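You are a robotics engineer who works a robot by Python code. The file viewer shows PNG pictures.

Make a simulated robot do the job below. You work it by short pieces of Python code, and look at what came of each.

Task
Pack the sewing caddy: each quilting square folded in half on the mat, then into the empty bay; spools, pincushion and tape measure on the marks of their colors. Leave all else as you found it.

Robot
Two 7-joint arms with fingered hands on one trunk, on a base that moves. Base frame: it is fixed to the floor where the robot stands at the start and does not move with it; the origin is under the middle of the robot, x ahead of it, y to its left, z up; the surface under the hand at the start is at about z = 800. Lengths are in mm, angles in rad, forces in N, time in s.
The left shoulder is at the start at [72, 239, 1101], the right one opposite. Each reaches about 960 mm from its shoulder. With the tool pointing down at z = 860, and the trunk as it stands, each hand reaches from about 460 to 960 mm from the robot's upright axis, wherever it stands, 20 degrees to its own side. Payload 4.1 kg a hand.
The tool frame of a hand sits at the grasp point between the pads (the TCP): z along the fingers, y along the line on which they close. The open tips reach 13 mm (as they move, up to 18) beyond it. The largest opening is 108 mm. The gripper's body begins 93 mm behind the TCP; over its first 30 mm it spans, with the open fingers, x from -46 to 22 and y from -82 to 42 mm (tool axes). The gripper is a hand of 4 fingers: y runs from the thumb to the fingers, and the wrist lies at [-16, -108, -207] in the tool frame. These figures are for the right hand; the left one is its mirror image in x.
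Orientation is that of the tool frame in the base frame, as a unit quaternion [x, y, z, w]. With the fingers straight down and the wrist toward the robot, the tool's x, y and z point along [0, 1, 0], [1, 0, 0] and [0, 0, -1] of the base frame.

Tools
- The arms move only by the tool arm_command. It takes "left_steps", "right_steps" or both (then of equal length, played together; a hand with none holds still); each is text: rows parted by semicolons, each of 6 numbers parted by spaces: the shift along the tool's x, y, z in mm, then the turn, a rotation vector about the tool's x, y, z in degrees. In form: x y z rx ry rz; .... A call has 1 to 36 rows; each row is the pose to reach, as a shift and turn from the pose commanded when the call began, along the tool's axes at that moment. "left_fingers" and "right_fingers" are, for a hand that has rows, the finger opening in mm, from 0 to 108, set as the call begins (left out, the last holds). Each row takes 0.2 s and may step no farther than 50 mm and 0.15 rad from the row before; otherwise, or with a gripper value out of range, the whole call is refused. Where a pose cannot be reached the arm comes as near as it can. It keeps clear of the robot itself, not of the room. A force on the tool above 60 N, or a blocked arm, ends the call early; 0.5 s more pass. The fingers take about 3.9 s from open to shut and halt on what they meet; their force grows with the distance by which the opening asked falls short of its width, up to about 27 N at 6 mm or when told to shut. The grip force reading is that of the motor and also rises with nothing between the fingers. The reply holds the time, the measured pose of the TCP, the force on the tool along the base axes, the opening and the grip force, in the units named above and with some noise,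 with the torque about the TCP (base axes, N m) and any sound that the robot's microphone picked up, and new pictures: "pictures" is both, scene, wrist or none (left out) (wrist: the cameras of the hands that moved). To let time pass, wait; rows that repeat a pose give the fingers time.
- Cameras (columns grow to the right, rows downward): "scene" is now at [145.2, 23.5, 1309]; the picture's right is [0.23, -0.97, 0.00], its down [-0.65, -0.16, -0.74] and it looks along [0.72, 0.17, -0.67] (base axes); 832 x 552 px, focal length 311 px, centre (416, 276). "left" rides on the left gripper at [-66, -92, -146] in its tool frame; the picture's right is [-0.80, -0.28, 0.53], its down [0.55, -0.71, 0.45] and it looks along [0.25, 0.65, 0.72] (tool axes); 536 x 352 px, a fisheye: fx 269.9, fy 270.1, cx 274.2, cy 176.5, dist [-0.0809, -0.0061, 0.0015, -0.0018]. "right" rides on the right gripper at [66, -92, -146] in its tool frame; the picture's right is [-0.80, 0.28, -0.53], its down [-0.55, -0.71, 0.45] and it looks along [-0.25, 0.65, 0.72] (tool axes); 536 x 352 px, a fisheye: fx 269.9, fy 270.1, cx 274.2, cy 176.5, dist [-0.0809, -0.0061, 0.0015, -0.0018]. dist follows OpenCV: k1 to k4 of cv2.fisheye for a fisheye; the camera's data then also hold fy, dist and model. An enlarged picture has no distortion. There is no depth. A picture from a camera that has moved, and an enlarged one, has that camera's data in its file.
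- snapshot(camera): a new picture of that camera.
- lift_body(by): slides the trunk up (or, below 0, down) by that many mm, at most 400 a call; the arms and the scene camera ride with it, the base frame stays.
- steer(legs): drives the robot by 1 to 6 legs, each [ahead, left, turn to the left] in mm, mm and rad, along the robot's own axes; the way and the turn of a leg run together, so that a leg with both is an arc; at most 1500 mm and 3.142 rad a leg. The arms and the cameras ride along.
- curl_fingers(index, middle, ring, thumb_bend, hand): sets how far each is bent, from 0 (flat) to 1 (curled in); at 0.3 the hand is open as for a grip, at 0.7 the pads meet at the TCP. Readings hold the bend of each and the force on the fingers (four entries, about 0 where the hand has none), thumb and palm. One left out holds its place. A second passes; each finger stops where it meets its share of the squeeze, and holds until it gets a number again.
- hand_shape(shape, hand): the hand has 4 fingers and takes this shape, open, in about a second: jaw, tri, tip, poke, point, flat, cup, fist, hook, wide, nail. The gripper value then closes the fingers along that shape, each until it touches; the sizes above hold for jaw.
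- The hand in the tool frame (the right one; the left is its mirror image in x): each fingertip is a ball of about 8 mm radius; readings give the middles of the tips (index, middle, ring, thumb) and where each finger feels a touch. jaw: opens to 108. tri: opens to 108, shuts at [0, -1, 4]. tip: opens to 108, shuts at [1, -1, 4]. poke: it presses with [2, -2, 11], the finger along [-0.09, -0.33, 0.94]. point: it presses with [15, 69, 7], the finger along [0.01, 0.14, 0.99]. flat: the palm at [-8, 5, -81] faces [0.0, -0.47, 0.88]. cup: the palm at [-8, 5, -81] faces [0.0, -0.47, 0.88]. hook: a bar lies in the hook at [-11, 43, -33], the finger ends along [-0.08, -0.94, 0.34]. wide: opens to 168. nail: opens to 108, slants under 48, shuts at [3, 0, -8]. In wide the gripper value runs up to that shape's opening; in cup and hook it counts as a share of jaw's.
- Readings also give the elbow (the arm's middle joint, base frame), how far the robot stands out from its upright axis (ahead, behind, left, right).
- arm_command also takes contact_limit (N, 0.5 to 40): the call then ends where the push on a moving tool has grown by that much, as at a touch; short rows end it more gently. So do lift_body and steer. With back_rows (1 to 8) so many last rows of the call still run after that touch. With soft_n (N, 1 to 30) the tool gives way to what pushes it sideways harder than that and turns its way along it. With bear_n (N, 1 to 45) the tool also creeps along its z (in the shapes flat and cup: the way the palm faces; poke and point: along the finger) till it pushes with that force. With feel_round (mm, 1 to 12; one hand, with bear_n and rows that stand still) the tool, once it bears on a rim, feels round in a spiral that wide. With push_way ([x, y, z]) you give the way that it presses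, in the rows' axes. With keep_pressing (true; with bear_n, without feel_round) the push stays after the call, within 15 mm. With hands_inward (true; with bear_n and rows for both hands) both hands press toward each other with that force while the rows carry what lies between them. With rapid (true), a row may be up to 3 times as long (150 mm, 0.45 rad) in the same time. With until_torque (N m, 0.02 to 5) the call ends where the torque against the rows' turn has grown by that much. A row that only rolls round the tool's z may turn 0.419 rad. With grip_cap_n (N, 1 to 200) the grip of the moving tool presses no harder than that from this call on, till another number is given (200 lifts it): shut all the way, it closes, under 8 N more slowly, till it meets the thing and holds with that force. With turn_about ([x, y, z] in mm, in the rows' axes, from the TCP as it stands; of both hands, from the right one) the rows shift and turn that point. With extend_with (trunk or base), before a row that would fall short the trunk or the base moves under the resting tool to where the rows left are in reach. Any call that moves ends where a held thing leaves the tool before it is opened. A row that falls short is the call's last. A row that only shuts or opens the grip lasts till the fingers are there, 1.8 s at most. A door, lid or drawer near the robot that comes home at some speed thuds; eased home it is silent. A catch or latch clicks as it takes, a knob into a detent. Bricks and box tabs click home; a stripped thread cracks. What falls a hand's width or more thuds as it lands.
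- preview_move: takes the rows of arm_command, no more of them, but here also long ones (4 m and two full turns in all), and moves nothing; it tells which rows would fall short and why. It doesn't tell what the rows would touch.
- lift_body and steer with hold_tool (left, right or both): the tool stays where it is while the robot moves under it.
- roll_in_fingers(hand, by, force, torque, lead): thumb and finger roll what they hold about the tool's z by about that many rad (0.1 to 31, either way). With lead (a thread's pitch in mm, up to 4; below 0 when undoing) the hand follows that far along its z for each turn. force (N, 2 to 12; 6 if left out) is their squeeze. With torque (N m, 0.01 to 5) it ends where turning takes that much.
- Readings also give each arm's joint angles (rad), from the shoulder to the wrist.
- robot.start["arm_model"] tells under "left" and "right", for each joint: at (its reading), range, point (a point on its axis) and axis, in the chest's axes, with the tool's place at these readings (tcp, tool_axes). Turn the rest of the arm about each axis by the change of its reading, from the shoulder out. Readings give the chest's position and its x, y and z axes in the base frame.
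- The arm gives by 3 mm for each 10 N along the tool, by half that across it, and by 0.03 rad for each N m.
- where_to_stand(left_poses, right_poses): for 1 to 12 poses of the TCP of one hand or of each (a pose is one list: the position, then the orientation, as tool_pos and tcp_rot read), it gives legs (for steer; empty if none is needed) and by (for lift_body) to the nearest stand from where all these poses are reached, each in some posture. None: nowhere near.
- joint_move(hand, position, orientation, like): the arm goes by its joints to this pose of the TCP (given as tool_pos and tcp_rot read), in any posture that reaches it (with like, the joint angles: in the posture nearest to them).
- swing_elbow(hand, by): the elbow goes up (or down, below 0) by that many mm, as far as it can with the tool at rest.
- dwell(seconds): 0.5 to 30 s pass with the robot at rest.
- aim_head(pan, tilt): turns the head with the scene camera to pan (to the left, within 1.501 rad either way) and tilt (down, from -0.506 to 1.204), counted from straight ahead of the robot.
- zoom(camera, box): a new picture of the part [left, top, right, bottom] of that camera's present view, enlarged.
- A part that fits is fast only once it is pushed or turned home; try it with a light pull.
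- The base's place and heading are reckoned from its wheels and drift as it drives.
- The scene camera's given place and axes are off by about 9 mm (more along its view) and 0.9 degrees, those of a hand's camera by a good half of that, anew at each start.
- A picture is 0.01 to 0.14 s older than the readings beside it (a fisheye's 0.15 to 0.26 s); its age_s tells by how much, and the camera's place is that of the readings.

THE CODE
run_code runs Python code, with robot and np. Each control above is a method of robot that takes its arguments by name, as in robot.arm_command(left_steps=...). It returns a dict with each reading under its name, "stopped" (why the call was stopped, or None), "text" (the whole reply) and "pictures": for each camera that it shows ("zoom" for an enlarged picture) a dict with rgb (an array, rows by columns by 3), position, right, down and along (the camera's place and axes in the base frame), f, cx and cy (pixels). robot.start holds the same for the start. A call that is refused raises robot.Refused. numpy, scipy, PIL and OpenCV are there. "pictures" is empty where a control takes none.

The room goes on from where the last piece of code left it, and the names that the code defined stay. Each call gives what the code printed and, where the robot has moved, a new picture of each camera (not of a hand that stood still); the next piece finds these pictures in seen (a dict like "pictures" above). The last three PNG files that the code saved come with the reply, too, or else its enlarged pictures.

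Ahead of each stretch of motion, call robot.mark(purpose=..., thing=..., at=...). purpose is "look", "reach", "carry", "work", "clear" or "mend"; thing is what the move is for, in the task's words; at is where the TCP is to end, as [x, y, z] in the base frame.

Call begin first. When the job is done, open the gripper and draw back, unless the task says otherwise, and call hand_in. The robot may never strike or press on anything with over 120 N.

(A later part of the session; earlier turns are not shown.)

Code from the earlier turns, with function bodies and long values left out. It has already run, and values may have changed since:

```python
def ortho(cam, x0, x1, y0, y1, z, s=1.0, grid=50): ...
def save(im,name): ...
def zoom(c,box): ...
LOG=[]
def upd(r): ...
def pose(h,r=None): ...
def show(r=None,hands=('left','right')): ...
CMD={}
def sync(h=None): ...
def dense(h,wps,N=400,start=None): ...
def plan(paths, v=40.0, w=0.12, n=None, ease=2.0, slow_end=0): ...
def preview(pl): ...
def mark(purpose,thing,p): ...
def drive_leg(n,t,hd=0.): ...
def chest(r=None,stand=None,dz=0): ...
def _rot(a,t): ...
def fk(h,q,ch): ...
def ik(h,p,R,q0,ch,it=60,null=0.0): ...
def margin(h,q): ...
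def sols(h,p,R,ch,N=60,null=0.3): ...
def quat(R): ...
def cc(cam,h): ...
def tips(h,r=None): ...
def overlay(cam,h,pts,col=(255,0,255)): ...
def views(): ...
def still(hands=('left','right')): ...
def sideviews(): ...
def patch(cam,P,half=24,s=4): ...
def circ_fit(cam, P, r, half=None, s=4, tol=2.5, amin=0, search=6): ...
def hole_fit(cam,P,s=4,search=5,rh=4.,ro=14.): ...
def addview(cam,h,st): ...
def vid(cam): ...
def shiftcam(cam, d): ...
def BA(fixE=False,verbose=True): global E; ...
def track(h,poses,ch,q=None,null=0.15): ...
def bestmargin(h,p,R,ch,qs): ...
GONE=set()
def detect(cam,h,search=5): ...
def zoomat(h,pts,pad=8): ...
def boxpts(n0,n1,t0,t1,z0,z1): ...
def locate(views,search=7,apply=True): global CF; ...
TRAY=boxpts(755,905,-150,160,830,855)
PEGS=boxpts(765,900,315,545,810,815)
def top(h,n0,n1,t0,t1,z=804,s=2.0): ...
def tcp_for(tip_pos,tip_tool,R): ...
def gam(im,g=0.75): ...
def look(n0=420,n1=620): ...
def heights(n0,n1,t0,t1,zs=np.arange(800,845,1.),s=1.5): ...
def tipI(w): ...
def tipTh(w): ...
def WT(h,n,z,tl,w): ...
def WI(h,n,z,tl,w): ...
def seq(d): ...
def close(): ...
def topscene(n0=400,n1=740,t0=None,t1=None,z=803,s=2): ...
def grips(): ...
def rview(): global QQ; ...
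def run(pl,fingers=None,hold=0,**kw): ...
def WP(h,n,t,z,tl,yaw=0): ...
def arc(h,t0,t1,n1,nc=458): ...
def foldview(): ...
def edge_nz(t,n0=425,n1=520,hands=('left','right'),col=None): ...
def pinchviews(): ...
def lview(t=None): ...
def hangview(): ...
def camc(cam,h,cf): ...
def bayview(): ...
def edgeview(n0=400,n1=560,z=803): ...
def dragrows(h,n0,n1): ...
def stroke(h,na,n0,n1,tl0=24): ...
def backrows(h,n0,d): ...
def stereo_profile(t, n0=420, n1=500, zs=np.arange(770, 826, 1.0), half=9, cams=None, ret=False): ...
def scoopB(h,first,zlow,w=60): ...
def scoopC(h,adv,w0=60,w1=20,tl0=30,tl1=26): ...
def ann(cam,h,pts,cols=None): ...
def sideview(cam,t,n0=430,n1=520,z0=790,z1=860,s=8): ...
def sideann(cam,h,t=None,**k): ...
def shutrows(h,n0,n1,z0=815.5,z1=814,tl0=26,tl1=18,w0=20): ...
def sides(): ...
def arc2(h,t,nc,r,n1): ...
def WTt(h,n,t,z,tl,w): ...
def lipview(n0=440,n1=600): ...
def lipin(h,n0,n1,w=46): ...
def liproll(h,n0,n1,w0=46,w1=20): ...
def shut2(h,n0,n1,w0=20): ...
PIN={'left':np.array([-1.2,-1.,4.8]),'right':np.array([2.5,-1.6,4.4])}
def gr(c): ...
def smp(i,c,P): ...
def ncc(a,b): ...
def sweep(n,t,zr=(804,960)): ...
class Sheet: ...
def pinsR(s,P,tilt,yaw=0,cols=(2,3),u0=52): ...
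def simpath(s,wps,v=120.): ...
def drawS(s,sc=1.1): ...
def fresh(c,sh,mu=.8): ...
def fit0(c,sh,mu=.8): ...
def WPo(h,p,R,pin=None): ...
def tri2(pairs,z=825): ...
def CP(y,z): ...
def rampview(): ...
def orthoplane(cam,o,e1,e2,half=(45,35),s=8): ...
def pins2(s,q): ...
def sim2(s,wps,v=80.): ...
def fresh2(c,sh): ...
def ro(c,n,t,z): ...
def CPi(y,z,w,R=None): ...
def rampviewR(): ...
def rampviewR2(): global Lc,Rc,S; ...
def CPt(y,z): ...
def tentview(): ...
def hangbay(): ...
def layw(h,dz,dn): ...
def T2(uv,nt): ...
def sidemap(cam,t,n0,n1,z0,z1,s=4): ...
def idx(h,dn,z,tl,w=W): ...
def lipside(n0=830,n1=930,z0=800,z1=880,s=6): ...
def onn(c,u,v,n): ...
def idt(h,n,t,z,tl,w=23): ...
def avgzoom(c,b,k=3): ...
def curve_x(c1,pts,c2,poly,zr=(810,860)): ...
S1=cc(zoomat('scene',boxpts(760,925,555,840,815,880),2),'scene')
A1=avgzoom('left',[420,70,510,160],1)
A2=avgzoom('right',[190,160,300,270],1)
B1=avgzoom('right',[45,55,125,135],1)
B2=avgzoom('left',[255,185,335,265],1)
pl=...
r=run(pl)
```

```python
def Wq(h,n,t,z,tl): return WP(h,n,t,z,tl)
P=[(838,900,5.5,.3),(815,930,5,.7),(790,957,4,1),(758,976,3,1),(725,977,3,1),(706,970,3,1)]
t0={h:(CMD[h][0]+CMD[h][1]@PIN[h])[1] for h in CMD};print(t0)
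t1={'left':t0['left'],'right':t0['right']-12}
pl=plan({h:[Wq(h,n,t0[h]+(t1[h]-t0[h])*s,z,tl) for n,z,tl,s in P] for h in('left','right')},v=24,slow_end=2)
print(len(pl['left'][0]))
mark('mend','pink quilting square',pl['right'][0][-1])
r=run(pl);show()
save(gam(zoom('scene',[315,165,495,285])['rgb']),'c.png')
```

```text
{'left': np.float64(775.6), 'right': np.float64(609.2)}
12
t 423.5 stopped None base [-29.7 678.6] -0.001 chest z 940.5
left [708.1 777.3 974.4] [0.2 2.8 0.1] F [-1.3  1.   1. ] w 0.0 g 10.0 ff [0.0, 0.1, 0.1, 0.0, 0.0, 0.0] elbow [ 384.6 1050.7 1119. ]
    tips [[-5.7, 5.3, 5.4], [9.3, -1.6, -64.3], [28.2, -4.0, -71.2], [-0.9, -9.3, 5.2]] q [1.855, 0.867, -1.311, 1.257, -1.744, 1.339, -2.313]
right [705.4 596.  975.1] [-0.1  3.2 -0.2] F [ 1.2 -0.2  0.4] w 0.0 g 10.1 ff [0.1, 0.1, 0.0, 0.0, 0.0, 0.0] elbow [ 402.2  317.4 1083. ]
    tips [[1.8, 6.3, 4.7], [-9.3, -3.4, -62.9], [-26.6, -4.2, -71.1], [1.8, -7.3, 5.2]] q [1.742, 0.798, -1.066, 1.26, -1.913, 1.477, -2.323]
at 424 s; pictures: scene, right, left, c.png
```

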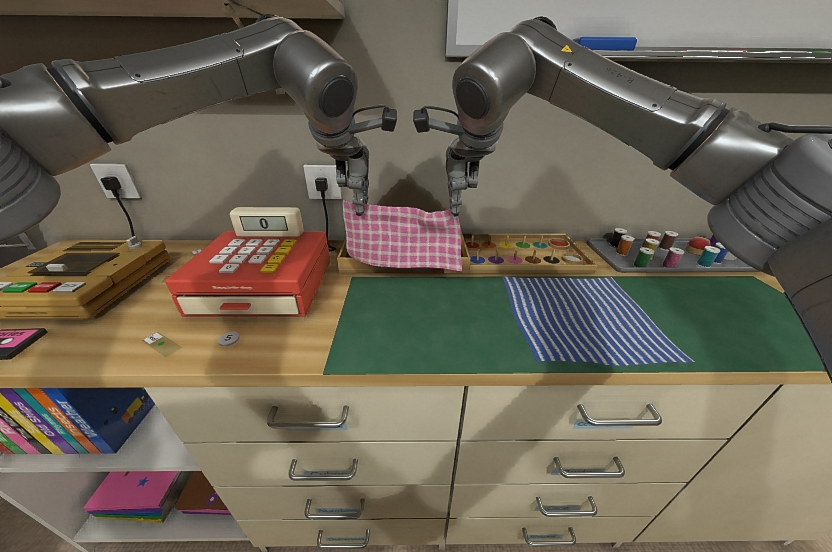

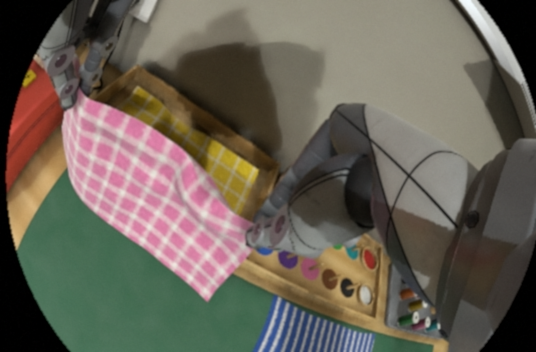

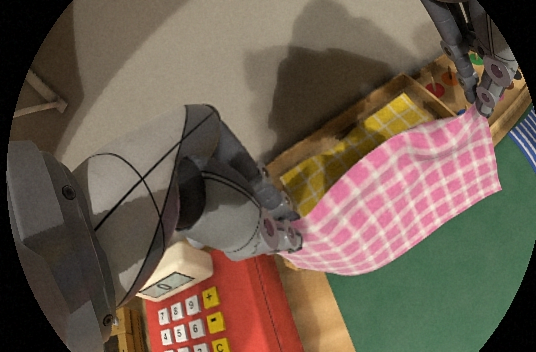

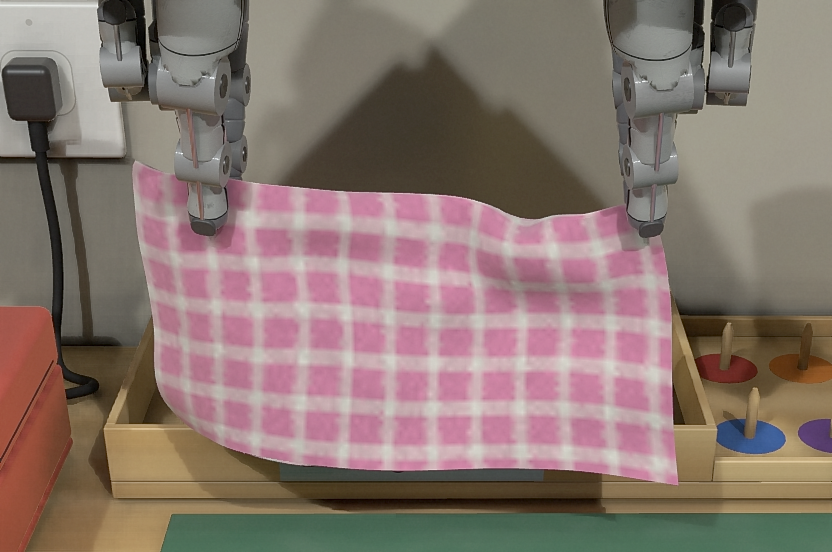

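```python
a=zoom('scene',[325,215,415,285]);save(gam(a['rgb']),'c.png');SC=cc(a,'scene')
b=zoom('left',[230,190,400,330]);c=zoom('right',[30,60,190,230]);save(np.hstack([gam(b['rgb'],.65),gam(c['rgb'],.65)]),'a.png');HL=cc(b,'left');HR=cc(c,'right')
```

```text
at 429 s; pictures: c.png, a.png
```

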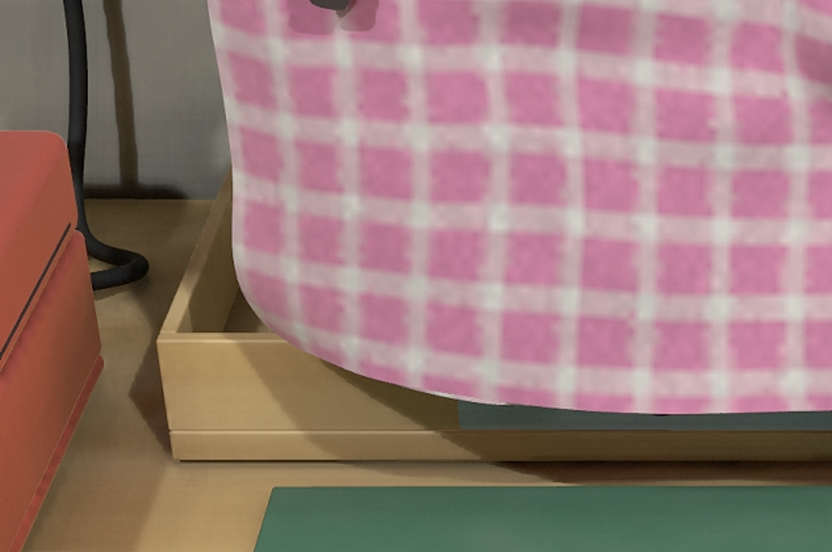

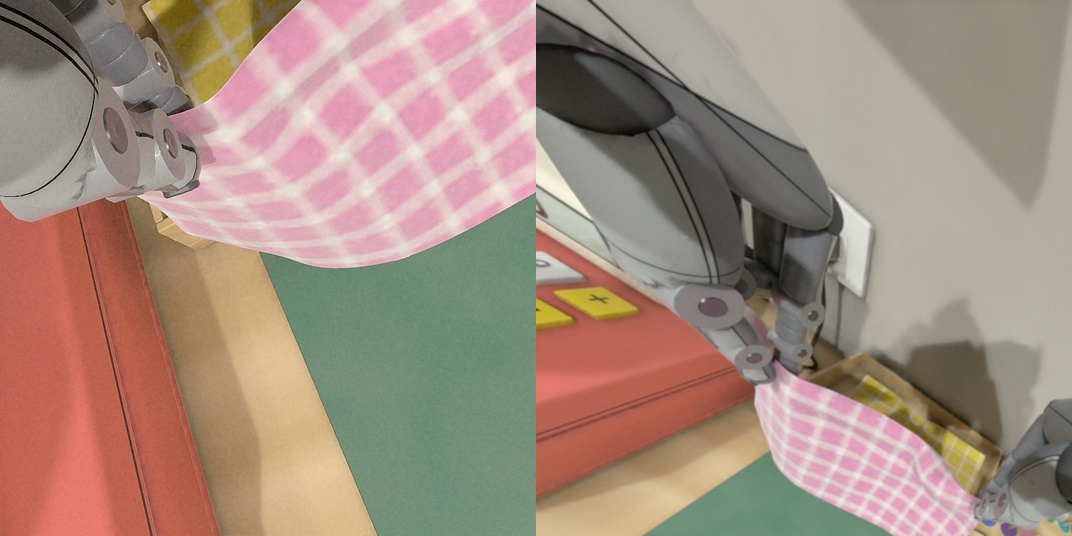

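```python
poly=[(140,193),(175,217),(215,238),(260,254),(300,265),(340,267),(400,258),(460,233),(535,195)]
for x in curve_x(SC,[(222,42),(232,120),(236,200),(238,270),(262,322),(330,365),(420,392),(500,405),(640,412)],HL,poly,zr=(825,975)): print(x)
print(HL['position'],SC['position'])
```

```text
([710.8, 808.3, 943.4], 22.3)
([720.6, 810.5, 918.2], 0.0)
([719.8, 811.7, 896.0], 0.0)
([722.0, 813.9, 874.4], 0.2)
([715.5, 807.6, 862.2], 0.0)
([697.9, 787.1, 859.0], 0.2)
([685.7, 762.2, 858.0], 0.2)
([681.3, 741.2, 856.8], 0.1)
([681.1, 705.3, 855.0], 0.1)
[ 607.2  714.6 1122.9] [ 135.5  674.6 1173.9]
at 429 s; pictures: none, as the robot has not moved
```

```python
tp={h:(CMD[h][0]+CMD[h][1]@PIN[h])[1] for h in CMD};print(tp)
P=[(692,966,3),(685,951,3),(691,937,3),(716,933,3),(752,934,4),(794,922,6),(827,890,9),(840,862,12),(846,850,13)]
pl=plan({h:[WP(h,n,tp[h],z,tl) for n,z,tl in P] for h in('left','right')},v=18,slow_end=1)
print(len(pl['left'][0]))
mark('carry','pink quilting square',pl['right'][0][-1])
r=run(pl);show()
save(gam(zoom('scene',[325,200,485,290])['rgb']),'c.png')
```

```text
{'left': np.float64(775.6), 'right': np.float64(597.2)}
17
t 432.8 stopped None base [-29.7 678.6] -0.001 chest z 940.5
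left [847.6 776.9 854.6] [-0.  12.8  0.1] F [-1.2  1.1 -1.2] w 0.0 g 9.6 ff [0.0, 0.0, 0.0, 0.0, 0.0, 0.0] elbow [ 428.2  997.8 1037. ]
    tips [[-5.7, 5.3, 5.4], [9.3, -1.6, -64.3], [28.2, -4.0, -71.2], [-0.9, -9.3, 5.2]] q [1.674, 0.658, -1.368, 0.902, -1.943, 0.951, -2.389]
right [845.2 595.9 854.8] [-0.1 12.9 -0.1] F [ 0.2 -0.1  0.2] w 0.0 g 9.8 ff [0.0, 0.1, 0.0, 0.0, 0.1, 0.0] elbow [ 432.9  367.6 1011. ]
    tips [[1.8, 6.3, 4.7], [-9.3, -3.4, -62.9], [-26.6, -4.2, -71.1], [1.8, -7.3, 5.2]] q [1.599, 0.609, -1.152, 0.906, -2.112, 1.051, -2.417]
at 433 s; pictures: scene, right, left, c.png
```

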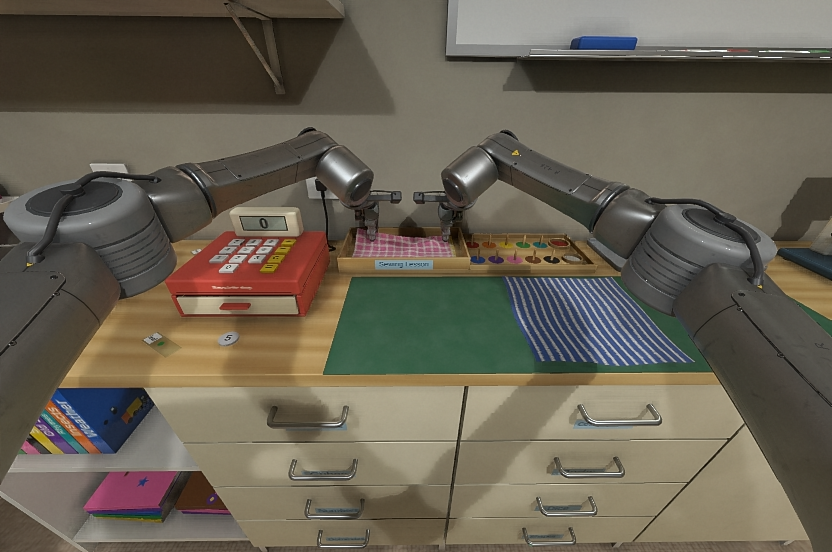

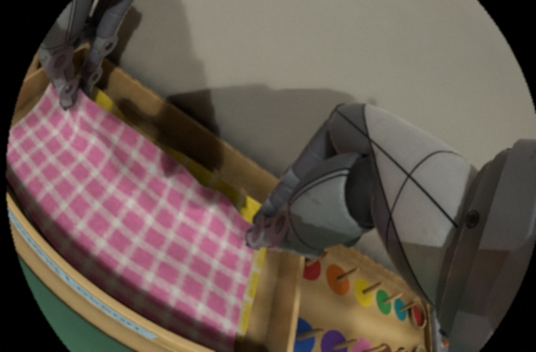

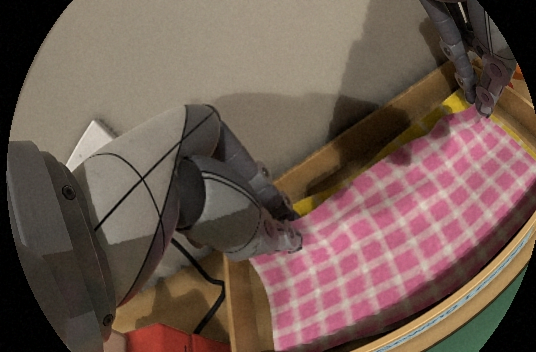

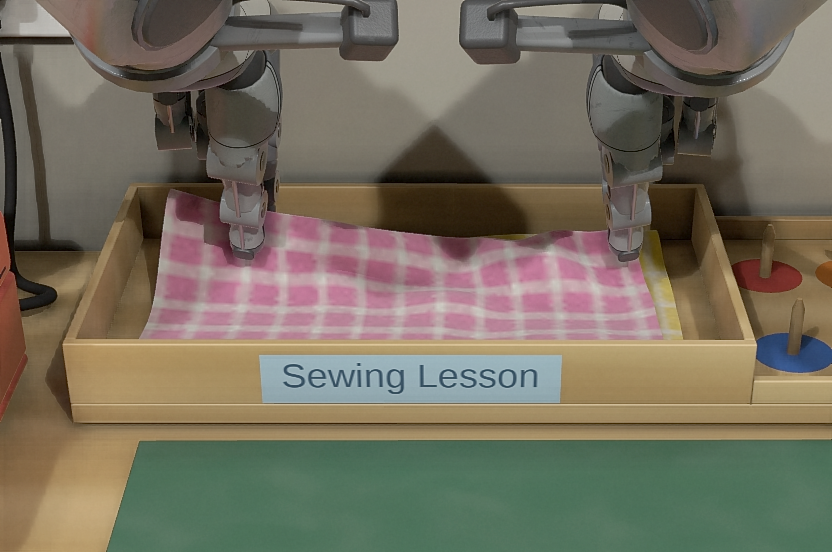

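```python
P=[(851,848,13),(859,845,13.5),(868,842,14),(876,839.5,14),(880,838.5,14)]
pl=seq({h:[WP(h,n,tp[h]-(k+1)*0.8,z,tl) for k,(n,z,tl) in enumerate(P)] for h in('left','right')})
mark('carry','pink quilting square',pl['right'][0][-1])
r=run(pl);show()
save(gam(zoom('scene',[325,200,485,290])['rgb']),'c.png')
ims=[]
for h in('left','right'):
    cam=cc(robot.snapshot(camera=h)['pictures'][h],h);ims.append(gam(ortho(cam,720,940,520,870,817,2),.65))
save(np.vstack(ims),'b.png')
```

```text
t 434.6 stopped None base [-29.8 678.6] -0.001 chest z 940.5
left [881.8 773.  843.4] [ 0.  14.   0.1] F [-1.1 -0.4  0.5] w 0.0 g 9.7 ff [0.0, 0.0, 0.0, 0.0, 0.0, 0.0] elbow [ 438.   962.8 1020. ]
    tips [[-5.7, 5.3, 5.4], [9.3, -1.6, -64.3], [28.2, -4.0, -71.2], [-0.9, -9.3, 5.2]] q [1.653, 0.555, -1.344, 0.688, -1.918, 0.88, -2.513]
right [878.7 591.3 844.1] [ 0.  14.  -0.1] F [-0.5  1.4 -0.7] w 0.0 g 9.9 ff [0.0, 0.0, 0.0, 0.1, 0.0, 0.0] elbow [ 439.5  395.1 1001. ]
    tips [[1.8, 6.3, 4.7], [-9.3, -3.4, -62.9], [-26.6, -4.2, -71.1], [1.8, -7.3, 5.2]] q [1.593, 0.531, -1.134, 0.709, -2.098, 0.956, -2.531]
at 435 s; pictures: scene, right, left, c.png, b.png
```

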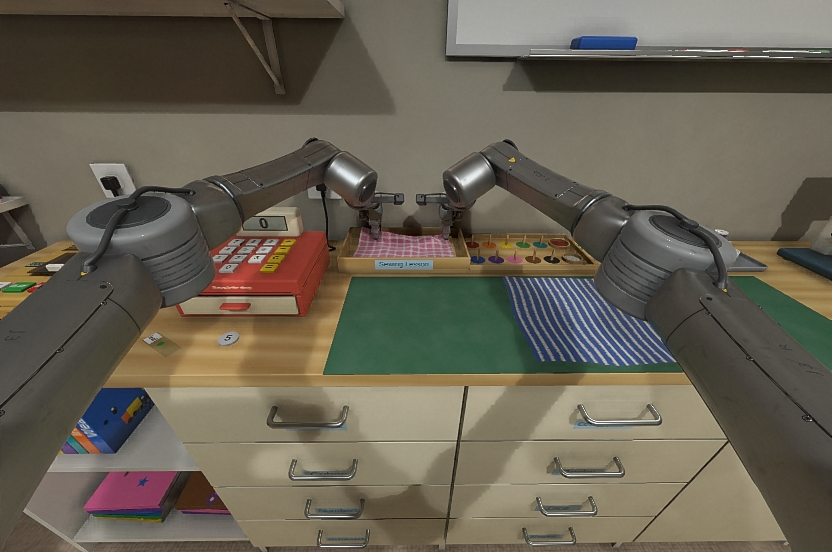

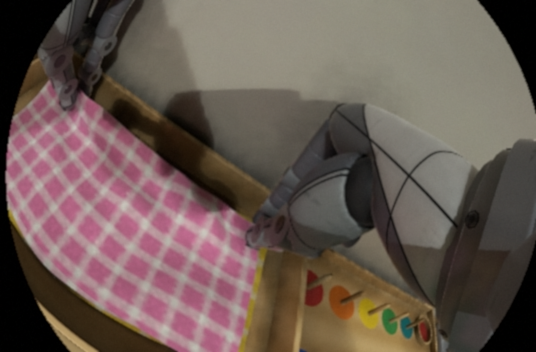

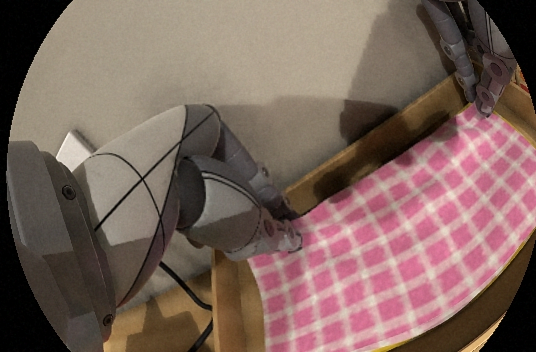

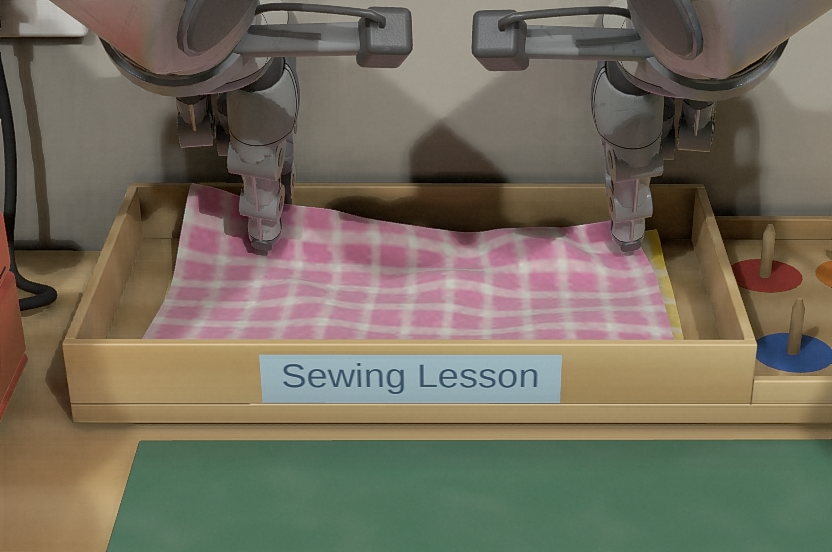

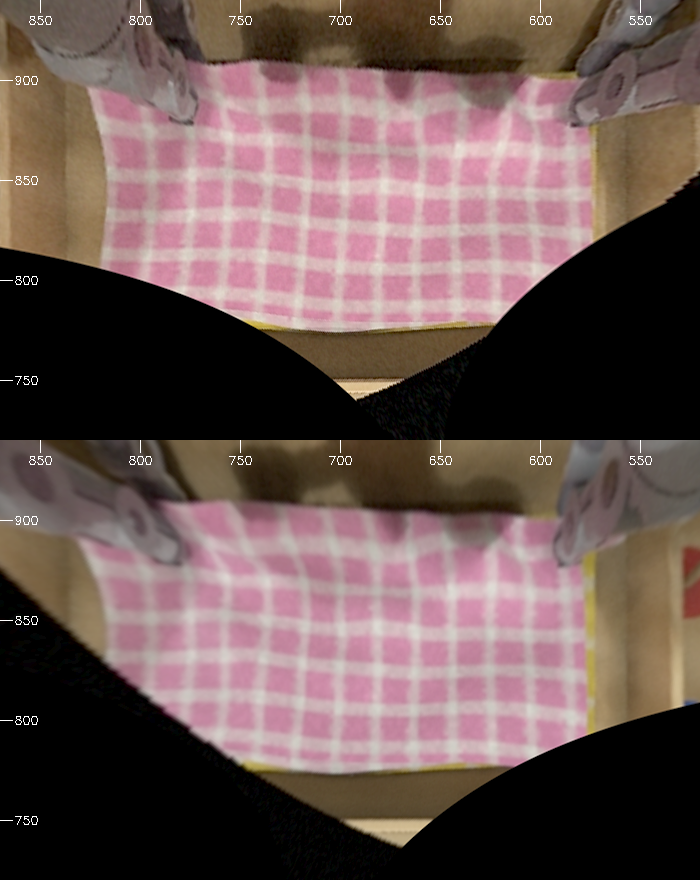

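```python
tp={h:(CMD[h][0]+CMD[h][1]@PIN[h])[1] for h in CMD}
P=[(880,838.5,14),(880,838.5,14.5),(881,839,15),(882,842,16),(882,849,16),(880,860,16),(873,875,16),(858,890,16),(836,900,16),(808,904,16),(780,904,16),(760,903,16),(752,902,16)]
te={'left':780.,'right':578.}
pl=seq({h:[WP(h,n,tp[h]+(te[h]-tp[h])*min(1,max(0,(k-5)/6)),z,tl) for k,(n,z,tl) in enumerate(P)] for h in('left','right')})
mark('clear','pink quilting square',pl['right'][0][-1])
r=run(pl,fingers=22);show()
bayview()
```

```text
t 438.4 stopped None base [-29.7 678.6] -0.001 chest z 941.3
left [753.  781.5 906.8] [ 0.2 16.1 -0. ] F [-0.9  1.1 -1.1] w 20.5 g 0.1 ff [0.0, 0.1, 0.1, 0.0, 0.1, 0.0] elbow [ 389.6 1065.9 1090. ]
    tips [[-0.1, 18.9, 5.0], [9.7, -4.8, -51.2], [27.3, -8.1, -60.2], [1.2, -19.3, 2.5]] q [1.772, 0.885, -1.4, 1.401, -2.032, 1.094, -2.079]
right [750.2 576.1 907.2] [-0.1 16.2 -0.1] F [ 1.2 -0.5  0.1] w 23.6 g 0.1 ff [0.1, 0.1, 0.1, 0.0, 0.0, 0.0] elbow [ 399.1  285.3 1045. ]
    tips [[0.1, 19.0, 5.0], [-9.6, -4.2, -50.8], [-26.1, -8.4, -60.2], [-1.0, -20.1, 3.3]] q [1.621, 0.855, -1.14, 1.421, -2.157, 1.23, -2.159]
at 438 s; pictures: scene, right, left, c.png, b.png, a.png
```

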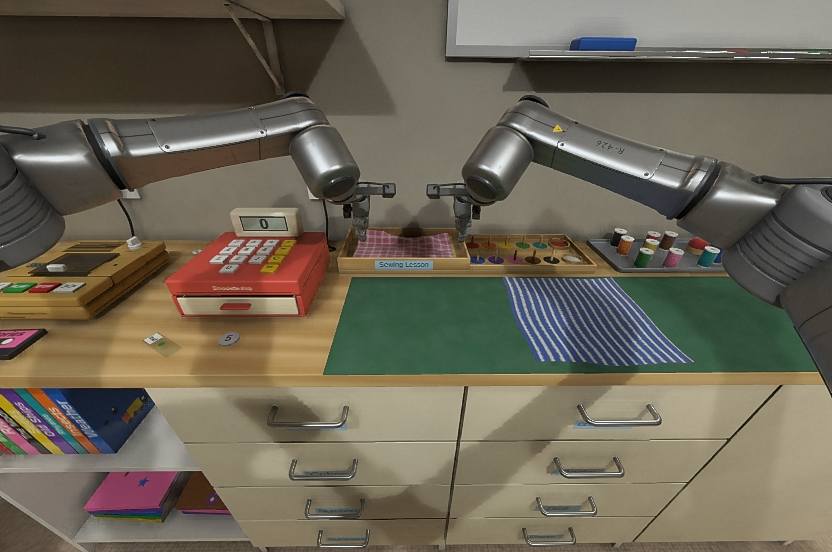

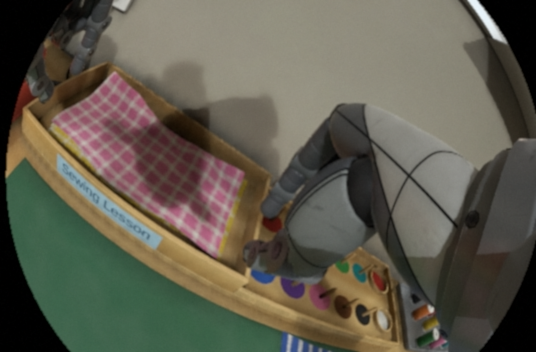

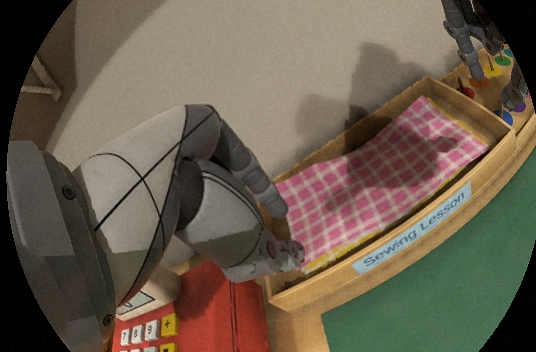

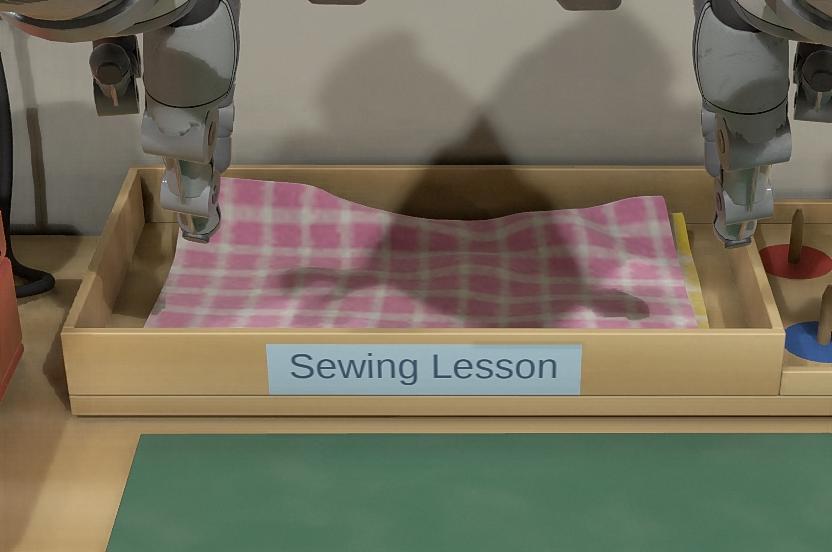

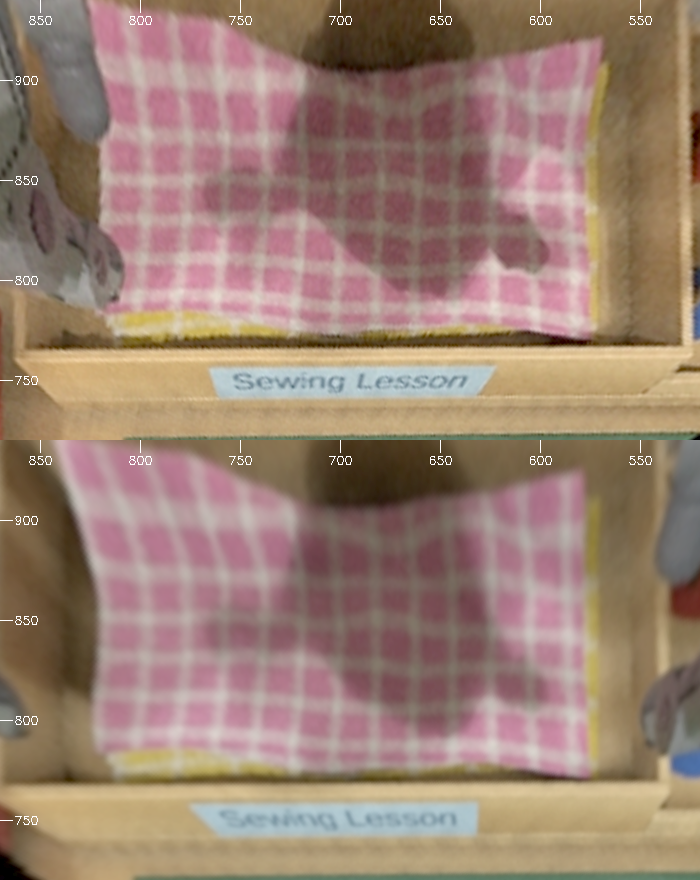

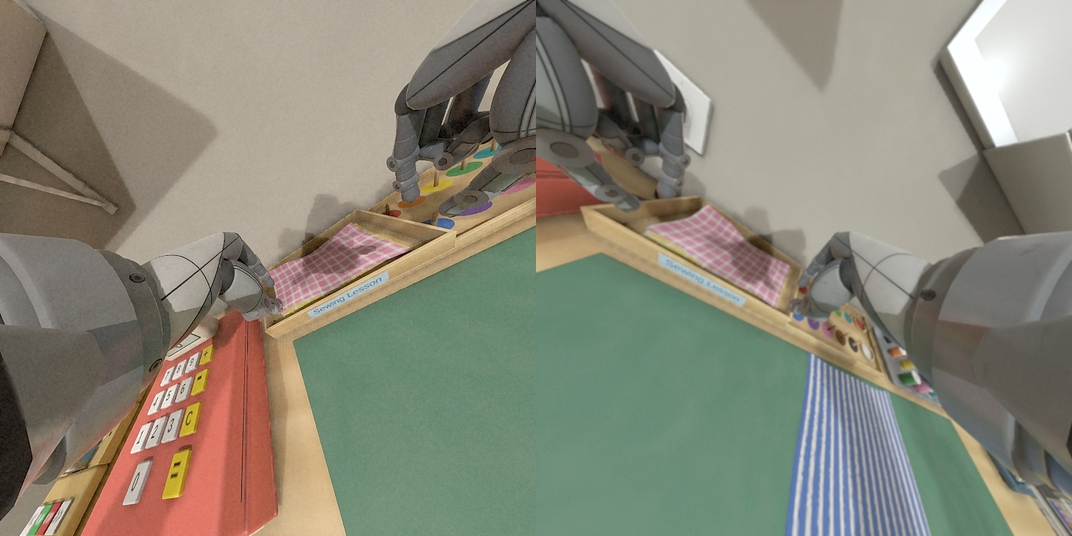

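```python
ims=[]
for t0,t1 in((740,830),(650,740),(560,650)):
    z=cc(zoomat('right' if t0>700 else 'left',boxpts(755,815,t0,t1,815,815),2),'right' if t0>700 else 'left');ims.append(gam(ortho(z,755,815,t0,t1,817,5,grid=10),.6))
save(np.hstack(ims),'c.png')
print(PEGS,TRAY,GONE)
```

```text
[[765. 315. 810.]
 [765. 315. 815.]
 [765. 545. 810.]
 [765. 545. 815.]
 [900. 315. 810.]
 [900. 315. 815.]
 [900. 545. 810.]
 [900. 545. 815.]] [[ 755. -150.  830.]
 [ 755. -150.  855.]
 [ 755.  160.  830.]
 [ 755.  160.  855.]
 [ 905. -150.  830.]
 [ 905. -150.  855.]
 [ 905.  160.  830.]
 [ 905.  160.  855.]] set()
at 438 s; pictures: c.png
```

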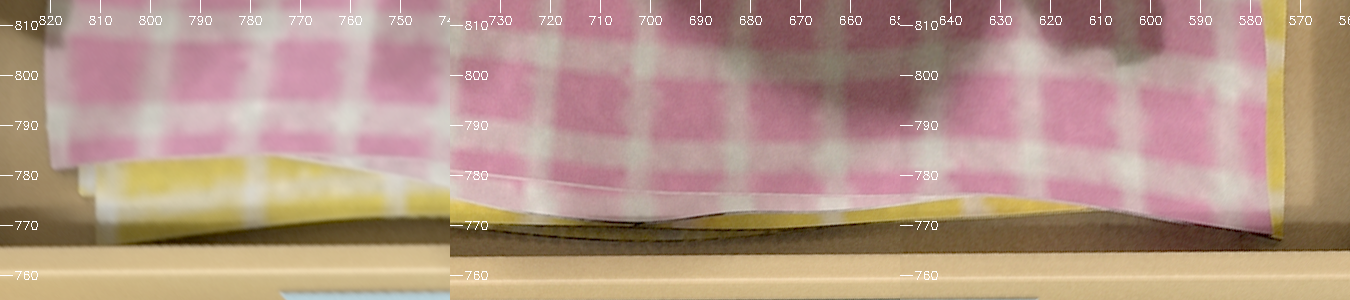

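```python
print([k for k in LOG[0][2].keys()])
for i,(a,kw,r) in enumerate(LOG):
    s='%d t%.0f '%(i,r.get('t',r.get('time',0)) or 0)
    for h in('left','right'):
        if h+'_steps' in a:
            T=tips(h,r);p,R=pose(h,r)
            s+=' %s[%d] f=%s I%s T%s tl%.0f g%.0f|'%(h[0],len(a[h+'_steps'].split(';')),a.get(h+'_fingers'),T[0].round().astype(int).tolist(),T[3][[0,2]].round().astype(int).tolist(),np.degrees(np.arcsin(R[0,2])),r.get(h+'_grip_force',-1))
    print(s,kw if kw else '')
```

```text
[355, 804] tl12 g0| 
28 t0  r[13] f=None I[538, -17, 809] T[423, 786] tl12 g0| 
29 t0  l[10] f=None I[415, 154, 833] T[405, 830] tl22 g10| r[10] f=None I[550, -16, 809] T[448, 790] tl13 g0| 
30 t0  r[10] f=None I[495, -15, 809] T[381, 826] tl-7 g0| 
31 t0  r[6] f=None I[510, -13, 811] T[397, 826] tl-7 g0| 
32 t0  r[6] f=None I[500, -14, 810] T[384, 812] tl0 g0| 
33 t0  r[14] f=58.0 I[506, -22, 809] T[440, 775] tl29 g0| 
34 t0  r[6] f=None I[513, -22, 835] T[448, 801] tl30 g0| 
35 t0  r[15] f=0.0 I[467, -15, 818] T[456, 811] tl29 g10| {'grip_cap_n': 10}
36 t0  l[13] f=None I[370, 156, 823] T[359, 820] tl18 g10| r[13] f=None I[362, -26, 823] T[350, 818] tl17 g10| 
37 t0  l[17] f=None I[561, 167, 822] T[550, 825] tl-12 g10| r[17] f=None I[572, -22, 822] T[560, 824] tl-12 g10| 
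38 t0  l[11] f=30.0 I[556, 173, 873] T[508, 875] tl0 g0| r[11] f=30.0 I[572, -25, 870] T[525, 871] tl-0 g0| 
39 t0  l[8] f=46.0 I[487, 169, 820] T[433, 793] tl27 g0| r[8] f=46.0 I[499, -26, 823] T[444, 794] tl28 g0| 
40 t0  l[10] f=None I[465, 168, 810] T[410, 781] tl30 g0| r[10] f=None I[463, -27, 811] T[409, 781] tl30 g0| 
41 t0  l[9] f=None I[495, 168, 811] T[432, 797] tl14 g0| r[9] f=None I[498, -27, 813] T[436, 798] tl14 g0| 
42 t0  l[3] f=None I[506, 168, 830] T[447, 809] tl21 g0| r[3] f=None I[505, -28, 831] T[446, 810] tl21 g0| 
43 t0  l[13] f=0.0 I[475, 166, 820] T[463, 812] tl21 g10| r[13] f=0.0 I[473, -24, 819] T[460, 811] tl22 g10| {'grip_cap_n': 10}
44 t0  l[5] f=None I[478, 164, 843] T[466, 834] tl22 g10| r[5] f=None I[475, -24, 844] T[463, 835] tl22 g10| 
45 t0  l[3] f=None I[480, 165, 823] T[468, 815] tl22 g10| r[3] f=None I[481, -25, 821] T[469, 815] tl22 g10| 
46 t0  l[7] f=20.0 I[512, 168, 827] T[477, 815] tl21 g0| r[7] f=20.0 I[511, -27, 828] T[476, 816] tl22 g0| 
47 t0  l[7] f=0.0 I[494, 166, 818] T[478, 813] tl20 g10| r[7] f=0.0 I[493, -25, 820] T[477, 813] tl20 g10| {'grip_cap_n': 10}
48 t0  l[11] f=None I[580, 168, 951] T[567, 952] tl3 g3| r[11] f=None I[582, -28, 951] T[566, 950] tl3 g10| 
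49 t0  l[15] f=50.0 I[480, 63, 878] T[418, 855] tl22 g0| r[15] f=None I[455, -163, 822] T[440, 816] tl24 g10| 
50 t0  l[12] f=None I[507, 28, 837] T[449, 805] tl30 g0| 
51 t0  l[8] f=20.0 I[499, 26, 833] T[468, 816] tl30 g0| 
52 t0  l[7] f=0.0 I[485, 28, 818] T[469, 814] tl18 g10| {'grip_cap_n': 10}
53 t0  l[7] f=None I[485, 24, 847] T[470, 843] tl18 g10| r[7] f=None I[485, -162, 847] T[471, 844] tl18 g10| 
54 t0  l[15] f=None I[575, 149, 945] T[559, 945] tl3 g10| r[15] f=None I[577, -35, 944] T[563, 946] tl3 g10| 
55 t0  l[14] f=None I[877, 782, 831] T[862, 828] tl14 g10| r[14] f=None I[876, 598, 830] T[862, 829] tl14 g10| 
56 t0  l[12] f=None I[767, 783, 934] T[751, 934] tl3 g10| r[12] f=None I[766, 598, 933] T[751, 935] tl3 g10| 
57 t0  l[13] f=None I[876, 782, 831] T[860, 828] tl14 g10| r[13] f=None I[875, 598, 829] T[860, 829] tl14 g10| 
58 t0  l[10] f=22.0 I[866, 784, 906] T[827, 899] tl12 g0| r[10] f=22.0 I[861, 597, 908] T[823, 901] tl12 g0| 
59 t0  l[12] f=76.0 I[507, 756, 817] T[418, 793] tl16 g0| r[12] f=76.0 I[504, 554, 819] T[415, 795] tl16 g0| 
60 t0  l[10] f=None I[461, 756, 810] T[375, 772] tl24 g0| r[10] f=None I[462, 554, 810] T[378, 774] tl24 g0| 
61 t0  l[13] f=None I[485, 756, 810] T[397, 780] tl19 g0| r[13] f=None I[491, 554, 811] T[403, 782] tl19 g0| 
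62 t0  l[6] f=None I[492, 756, 812] T[406, 809] tl3 g0| r[6] f=None I[493, 554, 812] T[408, 810] tl3 g0| 
63 t0  l[6] f=None I[483, 755, 810] T[394, 785] tl16 g0| r[6] f=None I[492, 554, 824] T[407, 791] tl23 g0| 
64 t0  l[13] f=60.0 I[510, 756, 843] T[444, 806] tl30 g0| r[13] f=60.0 I[513, 554, 843] T[446, 806] tl30 g0| 
65 t0  l[9] f=20.0 I[494, 755, 828] T[462, 815] tl26 g0| r[9] f=20.0 I[494, 554, 830] T[461, 815] tl26 g0| 
66 t0  l[7] f=0.0 I[477, 754, 817] T[462, 813] tl18 g10| r[7] f=0.0 I[482, 556, 817] T[467, 814] tl18 g10| {'grip_cap_n': 10}
67 t0  l[6] f=None I[433, 754, 827] T[418, 823] tl18 g10| r[6] f=None I[449, 557, 827] T[436, 823] tl18 g10| 
68 t0  l[7] f=None I[370, 755, 827] T[354, 824] tl18 g10| r[7] f=None I[397, 558, 828] T[384, 824] tl18 g10| 
69 t0  l[17] f=None I[571, 754, 822] T[556, 827] tl-12 g11| r[17] f=None I[551, 557, 822] T[537, 826] tl-12 g10| 
70 t0  r[10] f=46.0 I[565, 554, 842] T[501, 837] tl6 g0| 
71 t0  r[14] f=None I[642, 558, 836] T[580, 821] tl16 g0| 
72 t0  l[14] f=46.0 I[502, 758, 845] T[446, 817] tl28 g0| r[14] f=46.0 I[505, 582, 845] T[448, 817] tl28 g0| 
73 t0  l[7] f=None I[527, 759, 842] T[471, 814] tl28 g0| r[7] f=None I[529, 582, 842] T[472, 814] tl28 g0| 
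74 t0  l[7] f=20.0 I[519, 758, 829] T[487, 815] tl26 g0| r[7] f=20.0 I[520, 581, 829] T[488, 814] tl26 g0| 
75 t0  l[7] f=0.0 I[503, 757, 815] T[488, 814] tl11 g10| r[7] f=0.0 I[504, 583, 816] T[489, 813] tl11 g10| {'grip_cap_n': 10}
76 t0  l[6] f=None I[505, 756, 851] T[490, 849] tl10 g10| r[6] f=None I[504, 585, 850] T[489, 849] tl10 g10| 
77 t0  l[9] f=None I[553, 756, 945] T[538, 945] tl3 g10| r[9] f=None I[552, 584, 944] T[537, 945] tl3 g10| 
78 t0  l[17] f=None I[489, 756, 818] T[474, 815] tl14 g10| r[17] f=None I[488, 585, 817] T[473, 815] tl14 g10| 
79 t0  l[9] f=38.0 I[509, 758, 840] T[457, 813] tl27 g0| r[9] f=38.0 I[509, 582, 838] T[455, 812] tl27 g0| 
80 t0  l[12] f=None I[535, 759, 822] T[480, 814] tl9 g0| r[12] f=None I[534, 582, 822] T[481, 814] tl9 g0| 
81 t0  l[10] f=0.0 I[503, 757, 816] T[487, 813] tl10 g7| r[10] f=0.0 I[501, 587, 815] T[487, 813] tl10 g10| {'grip_cap_n': 10}
82 t0  l[6] f=None I[500, 753, 852] T[488, 848] tl9 g10| r[6] f=None I[504, 587, 851] T[490, 849] tl9 g10| 
83 t0  l[12] f=None I[593, 751, 972] T[582, 969] tl3 g10| r[12] f=None I[599, 583, 970] T[584, 970] tl3 g10| 
84 t0  l[10] f=46.0 I[676, 711, 883] T[615, 893] tl-8 g0| r[10] f=None I[623, 539, 928] T[607, 929] tl0 g10| 
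85 t0  l[11] f=None I[647, 633, 817] T[588, 834] tl-14 g0| 
86 t0  l[10] f=0.0 I[627, 635, 823] T[612, 826] tl-14 g6| {'grip_cap_n': 10}
87 t0  l[12] f=None I[578, 723, 945] T[564, 945] tl3 g10| r[12] f=None I[578, 582, 957] T[562, 957] tl3 g10| 
88 t0  l[11] f=None I[573, 704, 961] T[559, 962] tl0 g10| r[11] f=None I[599, 610, 856] T[584, 859] tl-10 g10| 
89 t0  r[9] f=44.0 I[639, 598, 866] T[581, 879] tl-11 g0| 
90 t0  r[11] f=26.0 I[601, 615, 834] T[562, 846] tl-12 g0| 
91 t0  l[8] f=None I[575, 697, 1018] T[561, 1019] tl0 g10| r[8] f=46.0 I[626, 588, 853] T[566, 870] tl-12 g0| 
92 t0  r[12] f=25.0 I[587, 619, 887] T[547, 889] tl8 g0| 
93 t0  r[8] f=0.0 I[575, 638, 880] T[561, 880] tl8 g9| {'grip_cap_n': 10}
94 t0  l[13] f=None I[600, 748, 967] T[586, 967] tl3 g10| r[13] f=None I[599, 580, 974] T[586, 974] tl3 g10| 
95 t0  l[16] f=None I[877, 768, 834] T[863, 831] tl14 g10| r[16] f=None I[882, 601, 835] T[869, 832] tl14 g10| 
96 t0  l[10] f=22.0 I[865, 770, 909] T[828, 903] tl12 g0| r[10] f=22.0 I[863, 600, 909] T[825, 902] tl12 g0| 
97 t0  r[8] f=None I[854, 390, 896] T[816, 887] tl13 g0| 
98 t0  l[13] f=None I[900, 769, 838] T[863, 831] tl12 g0| r[13] f=None I[898, 604, 835] T[859, 828] tl12 g0| 
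99 t0  l[6] f=None I[880, 769, 839] T[844, 832] tl12 g0| r[6] f=None I[875, 603, 839] T[837, 832] tl12 g0| 
100 t0  l[6] f=None I[876, 775, 831] T[839, 827] tl6 g0| r[6] f=None I[871, 609, 830] T[832, 827] tl7 g0| 
101 t0  l[7] f=0.0 I[873, 773, 830] T[856, 828] tl6 g10| r[7] f=0.0 I[868, 610, 828] T[854, 826] tl6 g10| {'grip_cap_n': 10}
102 t0  l[4] f=None I[864, 770, 849] T[849, 847] tl6 g9| r[4] f=None I[859, 611, 848] T[846, 846] tl6 g10| 
103 t0  l[5] f=None I[855, 771, 874] T[841, 873] tl6 g10| r[5] f=None I[850, 609, 874] T[837, 872] tl6 g10| 
104 t0  l[12] f=None I[714, 772, 969] T[699, 969] tl3 g10| r[12] f=None I[712, 598, 971] T[698, 969] tl3 g10| 
105 t0  l[17] f=None I[854, 771, 851] T[840, 847] tl13 g10| r[17] f=None I[852, 598, 852] T[839, 848] tl13 g10| 
106 t0  l[5] f=None I[888, 767, 839] T[874, 836] tl14 g10| r[5] f=None I[886, 593, 841] T[873, 837] tl14 g10| 
107 t0  l[13] f=22.0 I[773, 781, 907] T[735, 899] tl16 g0| r[13] f=22.0 I[770, 576, 908] T[732, 898] tl16 g0|
at 438 s; pictures: none, as the robot has not moved
```

```python
mark('reach','blue quilting square',[585,252,907])
r=upd(robot.steer(legs=[drive_leg(-197,354)]));sync();show()
D=locate([(zoomat('scene',PEGS),'scene'),(zoomat('scene',TRAY),'scene'),(zoomat('right',PEGS),'right'),(zoomat('left',PEGS),'left')]);show()
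TT={'left':456.,'right':254.}
edgeview(430,560)
save(gam(topscene(430,760)),'b.png')
```

```text
t 441.1 stopped None base [-205.3  350.9] -0.01 chest z 941.3
left [582.2 449.1 907.3] [-0.3 16.1  0. ] F [-1.5  0.6 -0.1] w 20.5 g 0.0 ff [0.0, 0.1, 0.1, 0.1, 0.1, 0.1] elbow [ 220.9  735.9 1090. ]
    tips [[-0.1, 18.9, 5.0], [9.7, -4.8, -51.2], [27.3, -8.1, -60.2], [1.2, -19.3, 2.5]] q [1.772, 0.883, -1.398, 1.4, -2.03, 1.096, -2.08]
right [578.1 244.1 907.7] [-0.5 16.1 -0.1] F [-0.9  0.9 -1.6] w 23.6 g 0.1 ff [0.0, 0.0, 0.1, 0.0, 0.1, 0.1] elbow [ 225.3  -43.8 1045. ]
    tips [[0.1, 19.0, 5.0], [-9.6, -4.2, -50.8], [-26.1, -8.4, -60.2], [-1.0, -20.1, 3.3]] q [1.621, 0.855, -1.14, 1.419, -2.155, 1.232, -2.161]
scene 6 [-1.6 -0.8]
scene 9 [-0.8 -1. ]
right 10 [ 1. -1.]
left 8 [ 0.  -2.1]
shift [ 0.  -1.3] -0.0005 rms 0.47
t 441.1 stopped None base [-205.3  351.8] -0.01 chest z 941.3
left [582.1 450.4 907.3] [-0.2 16.1  0. ] F [-1.5  0.6 -0.1] w 20.5 g 0.0 ff [0.0, 0.1, 0.1, 0.1, 0.1, 0.1] elbow [ 220.6  737.  1090. ]
    tips [[-0.1, 18.9, 5.0], [9.7, -4.8, -51.2], [27.3, -8.1, -60.2], [1.2, -19.3, 2.5]] q [1.772, 0.883, -1.398, 1.4, -2.03, 1.096, -2.08]
right [578.2 245.4 907.7] [-0.5 16.1 -0.1] F [-0.9  0.9 -1.6] w 23.6 g 0.1 ff [0.0, 0.0, 0.1, 0.0, 0.1, 0.1] elbow [ 225.5  -42.8 1045. ]
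    tips [[0.1, 19.0, 5.0], [-9.6, -4.2, -50.8], [-26.1, -8.4, -60.2], [-1.0, -20.1, 3.3]] q [1.621, 0.855, -1.14, 1.419, -2.155, 1.232, -2.161]
at 441 s; pictures: scene, right, left, c.png, b.png
```

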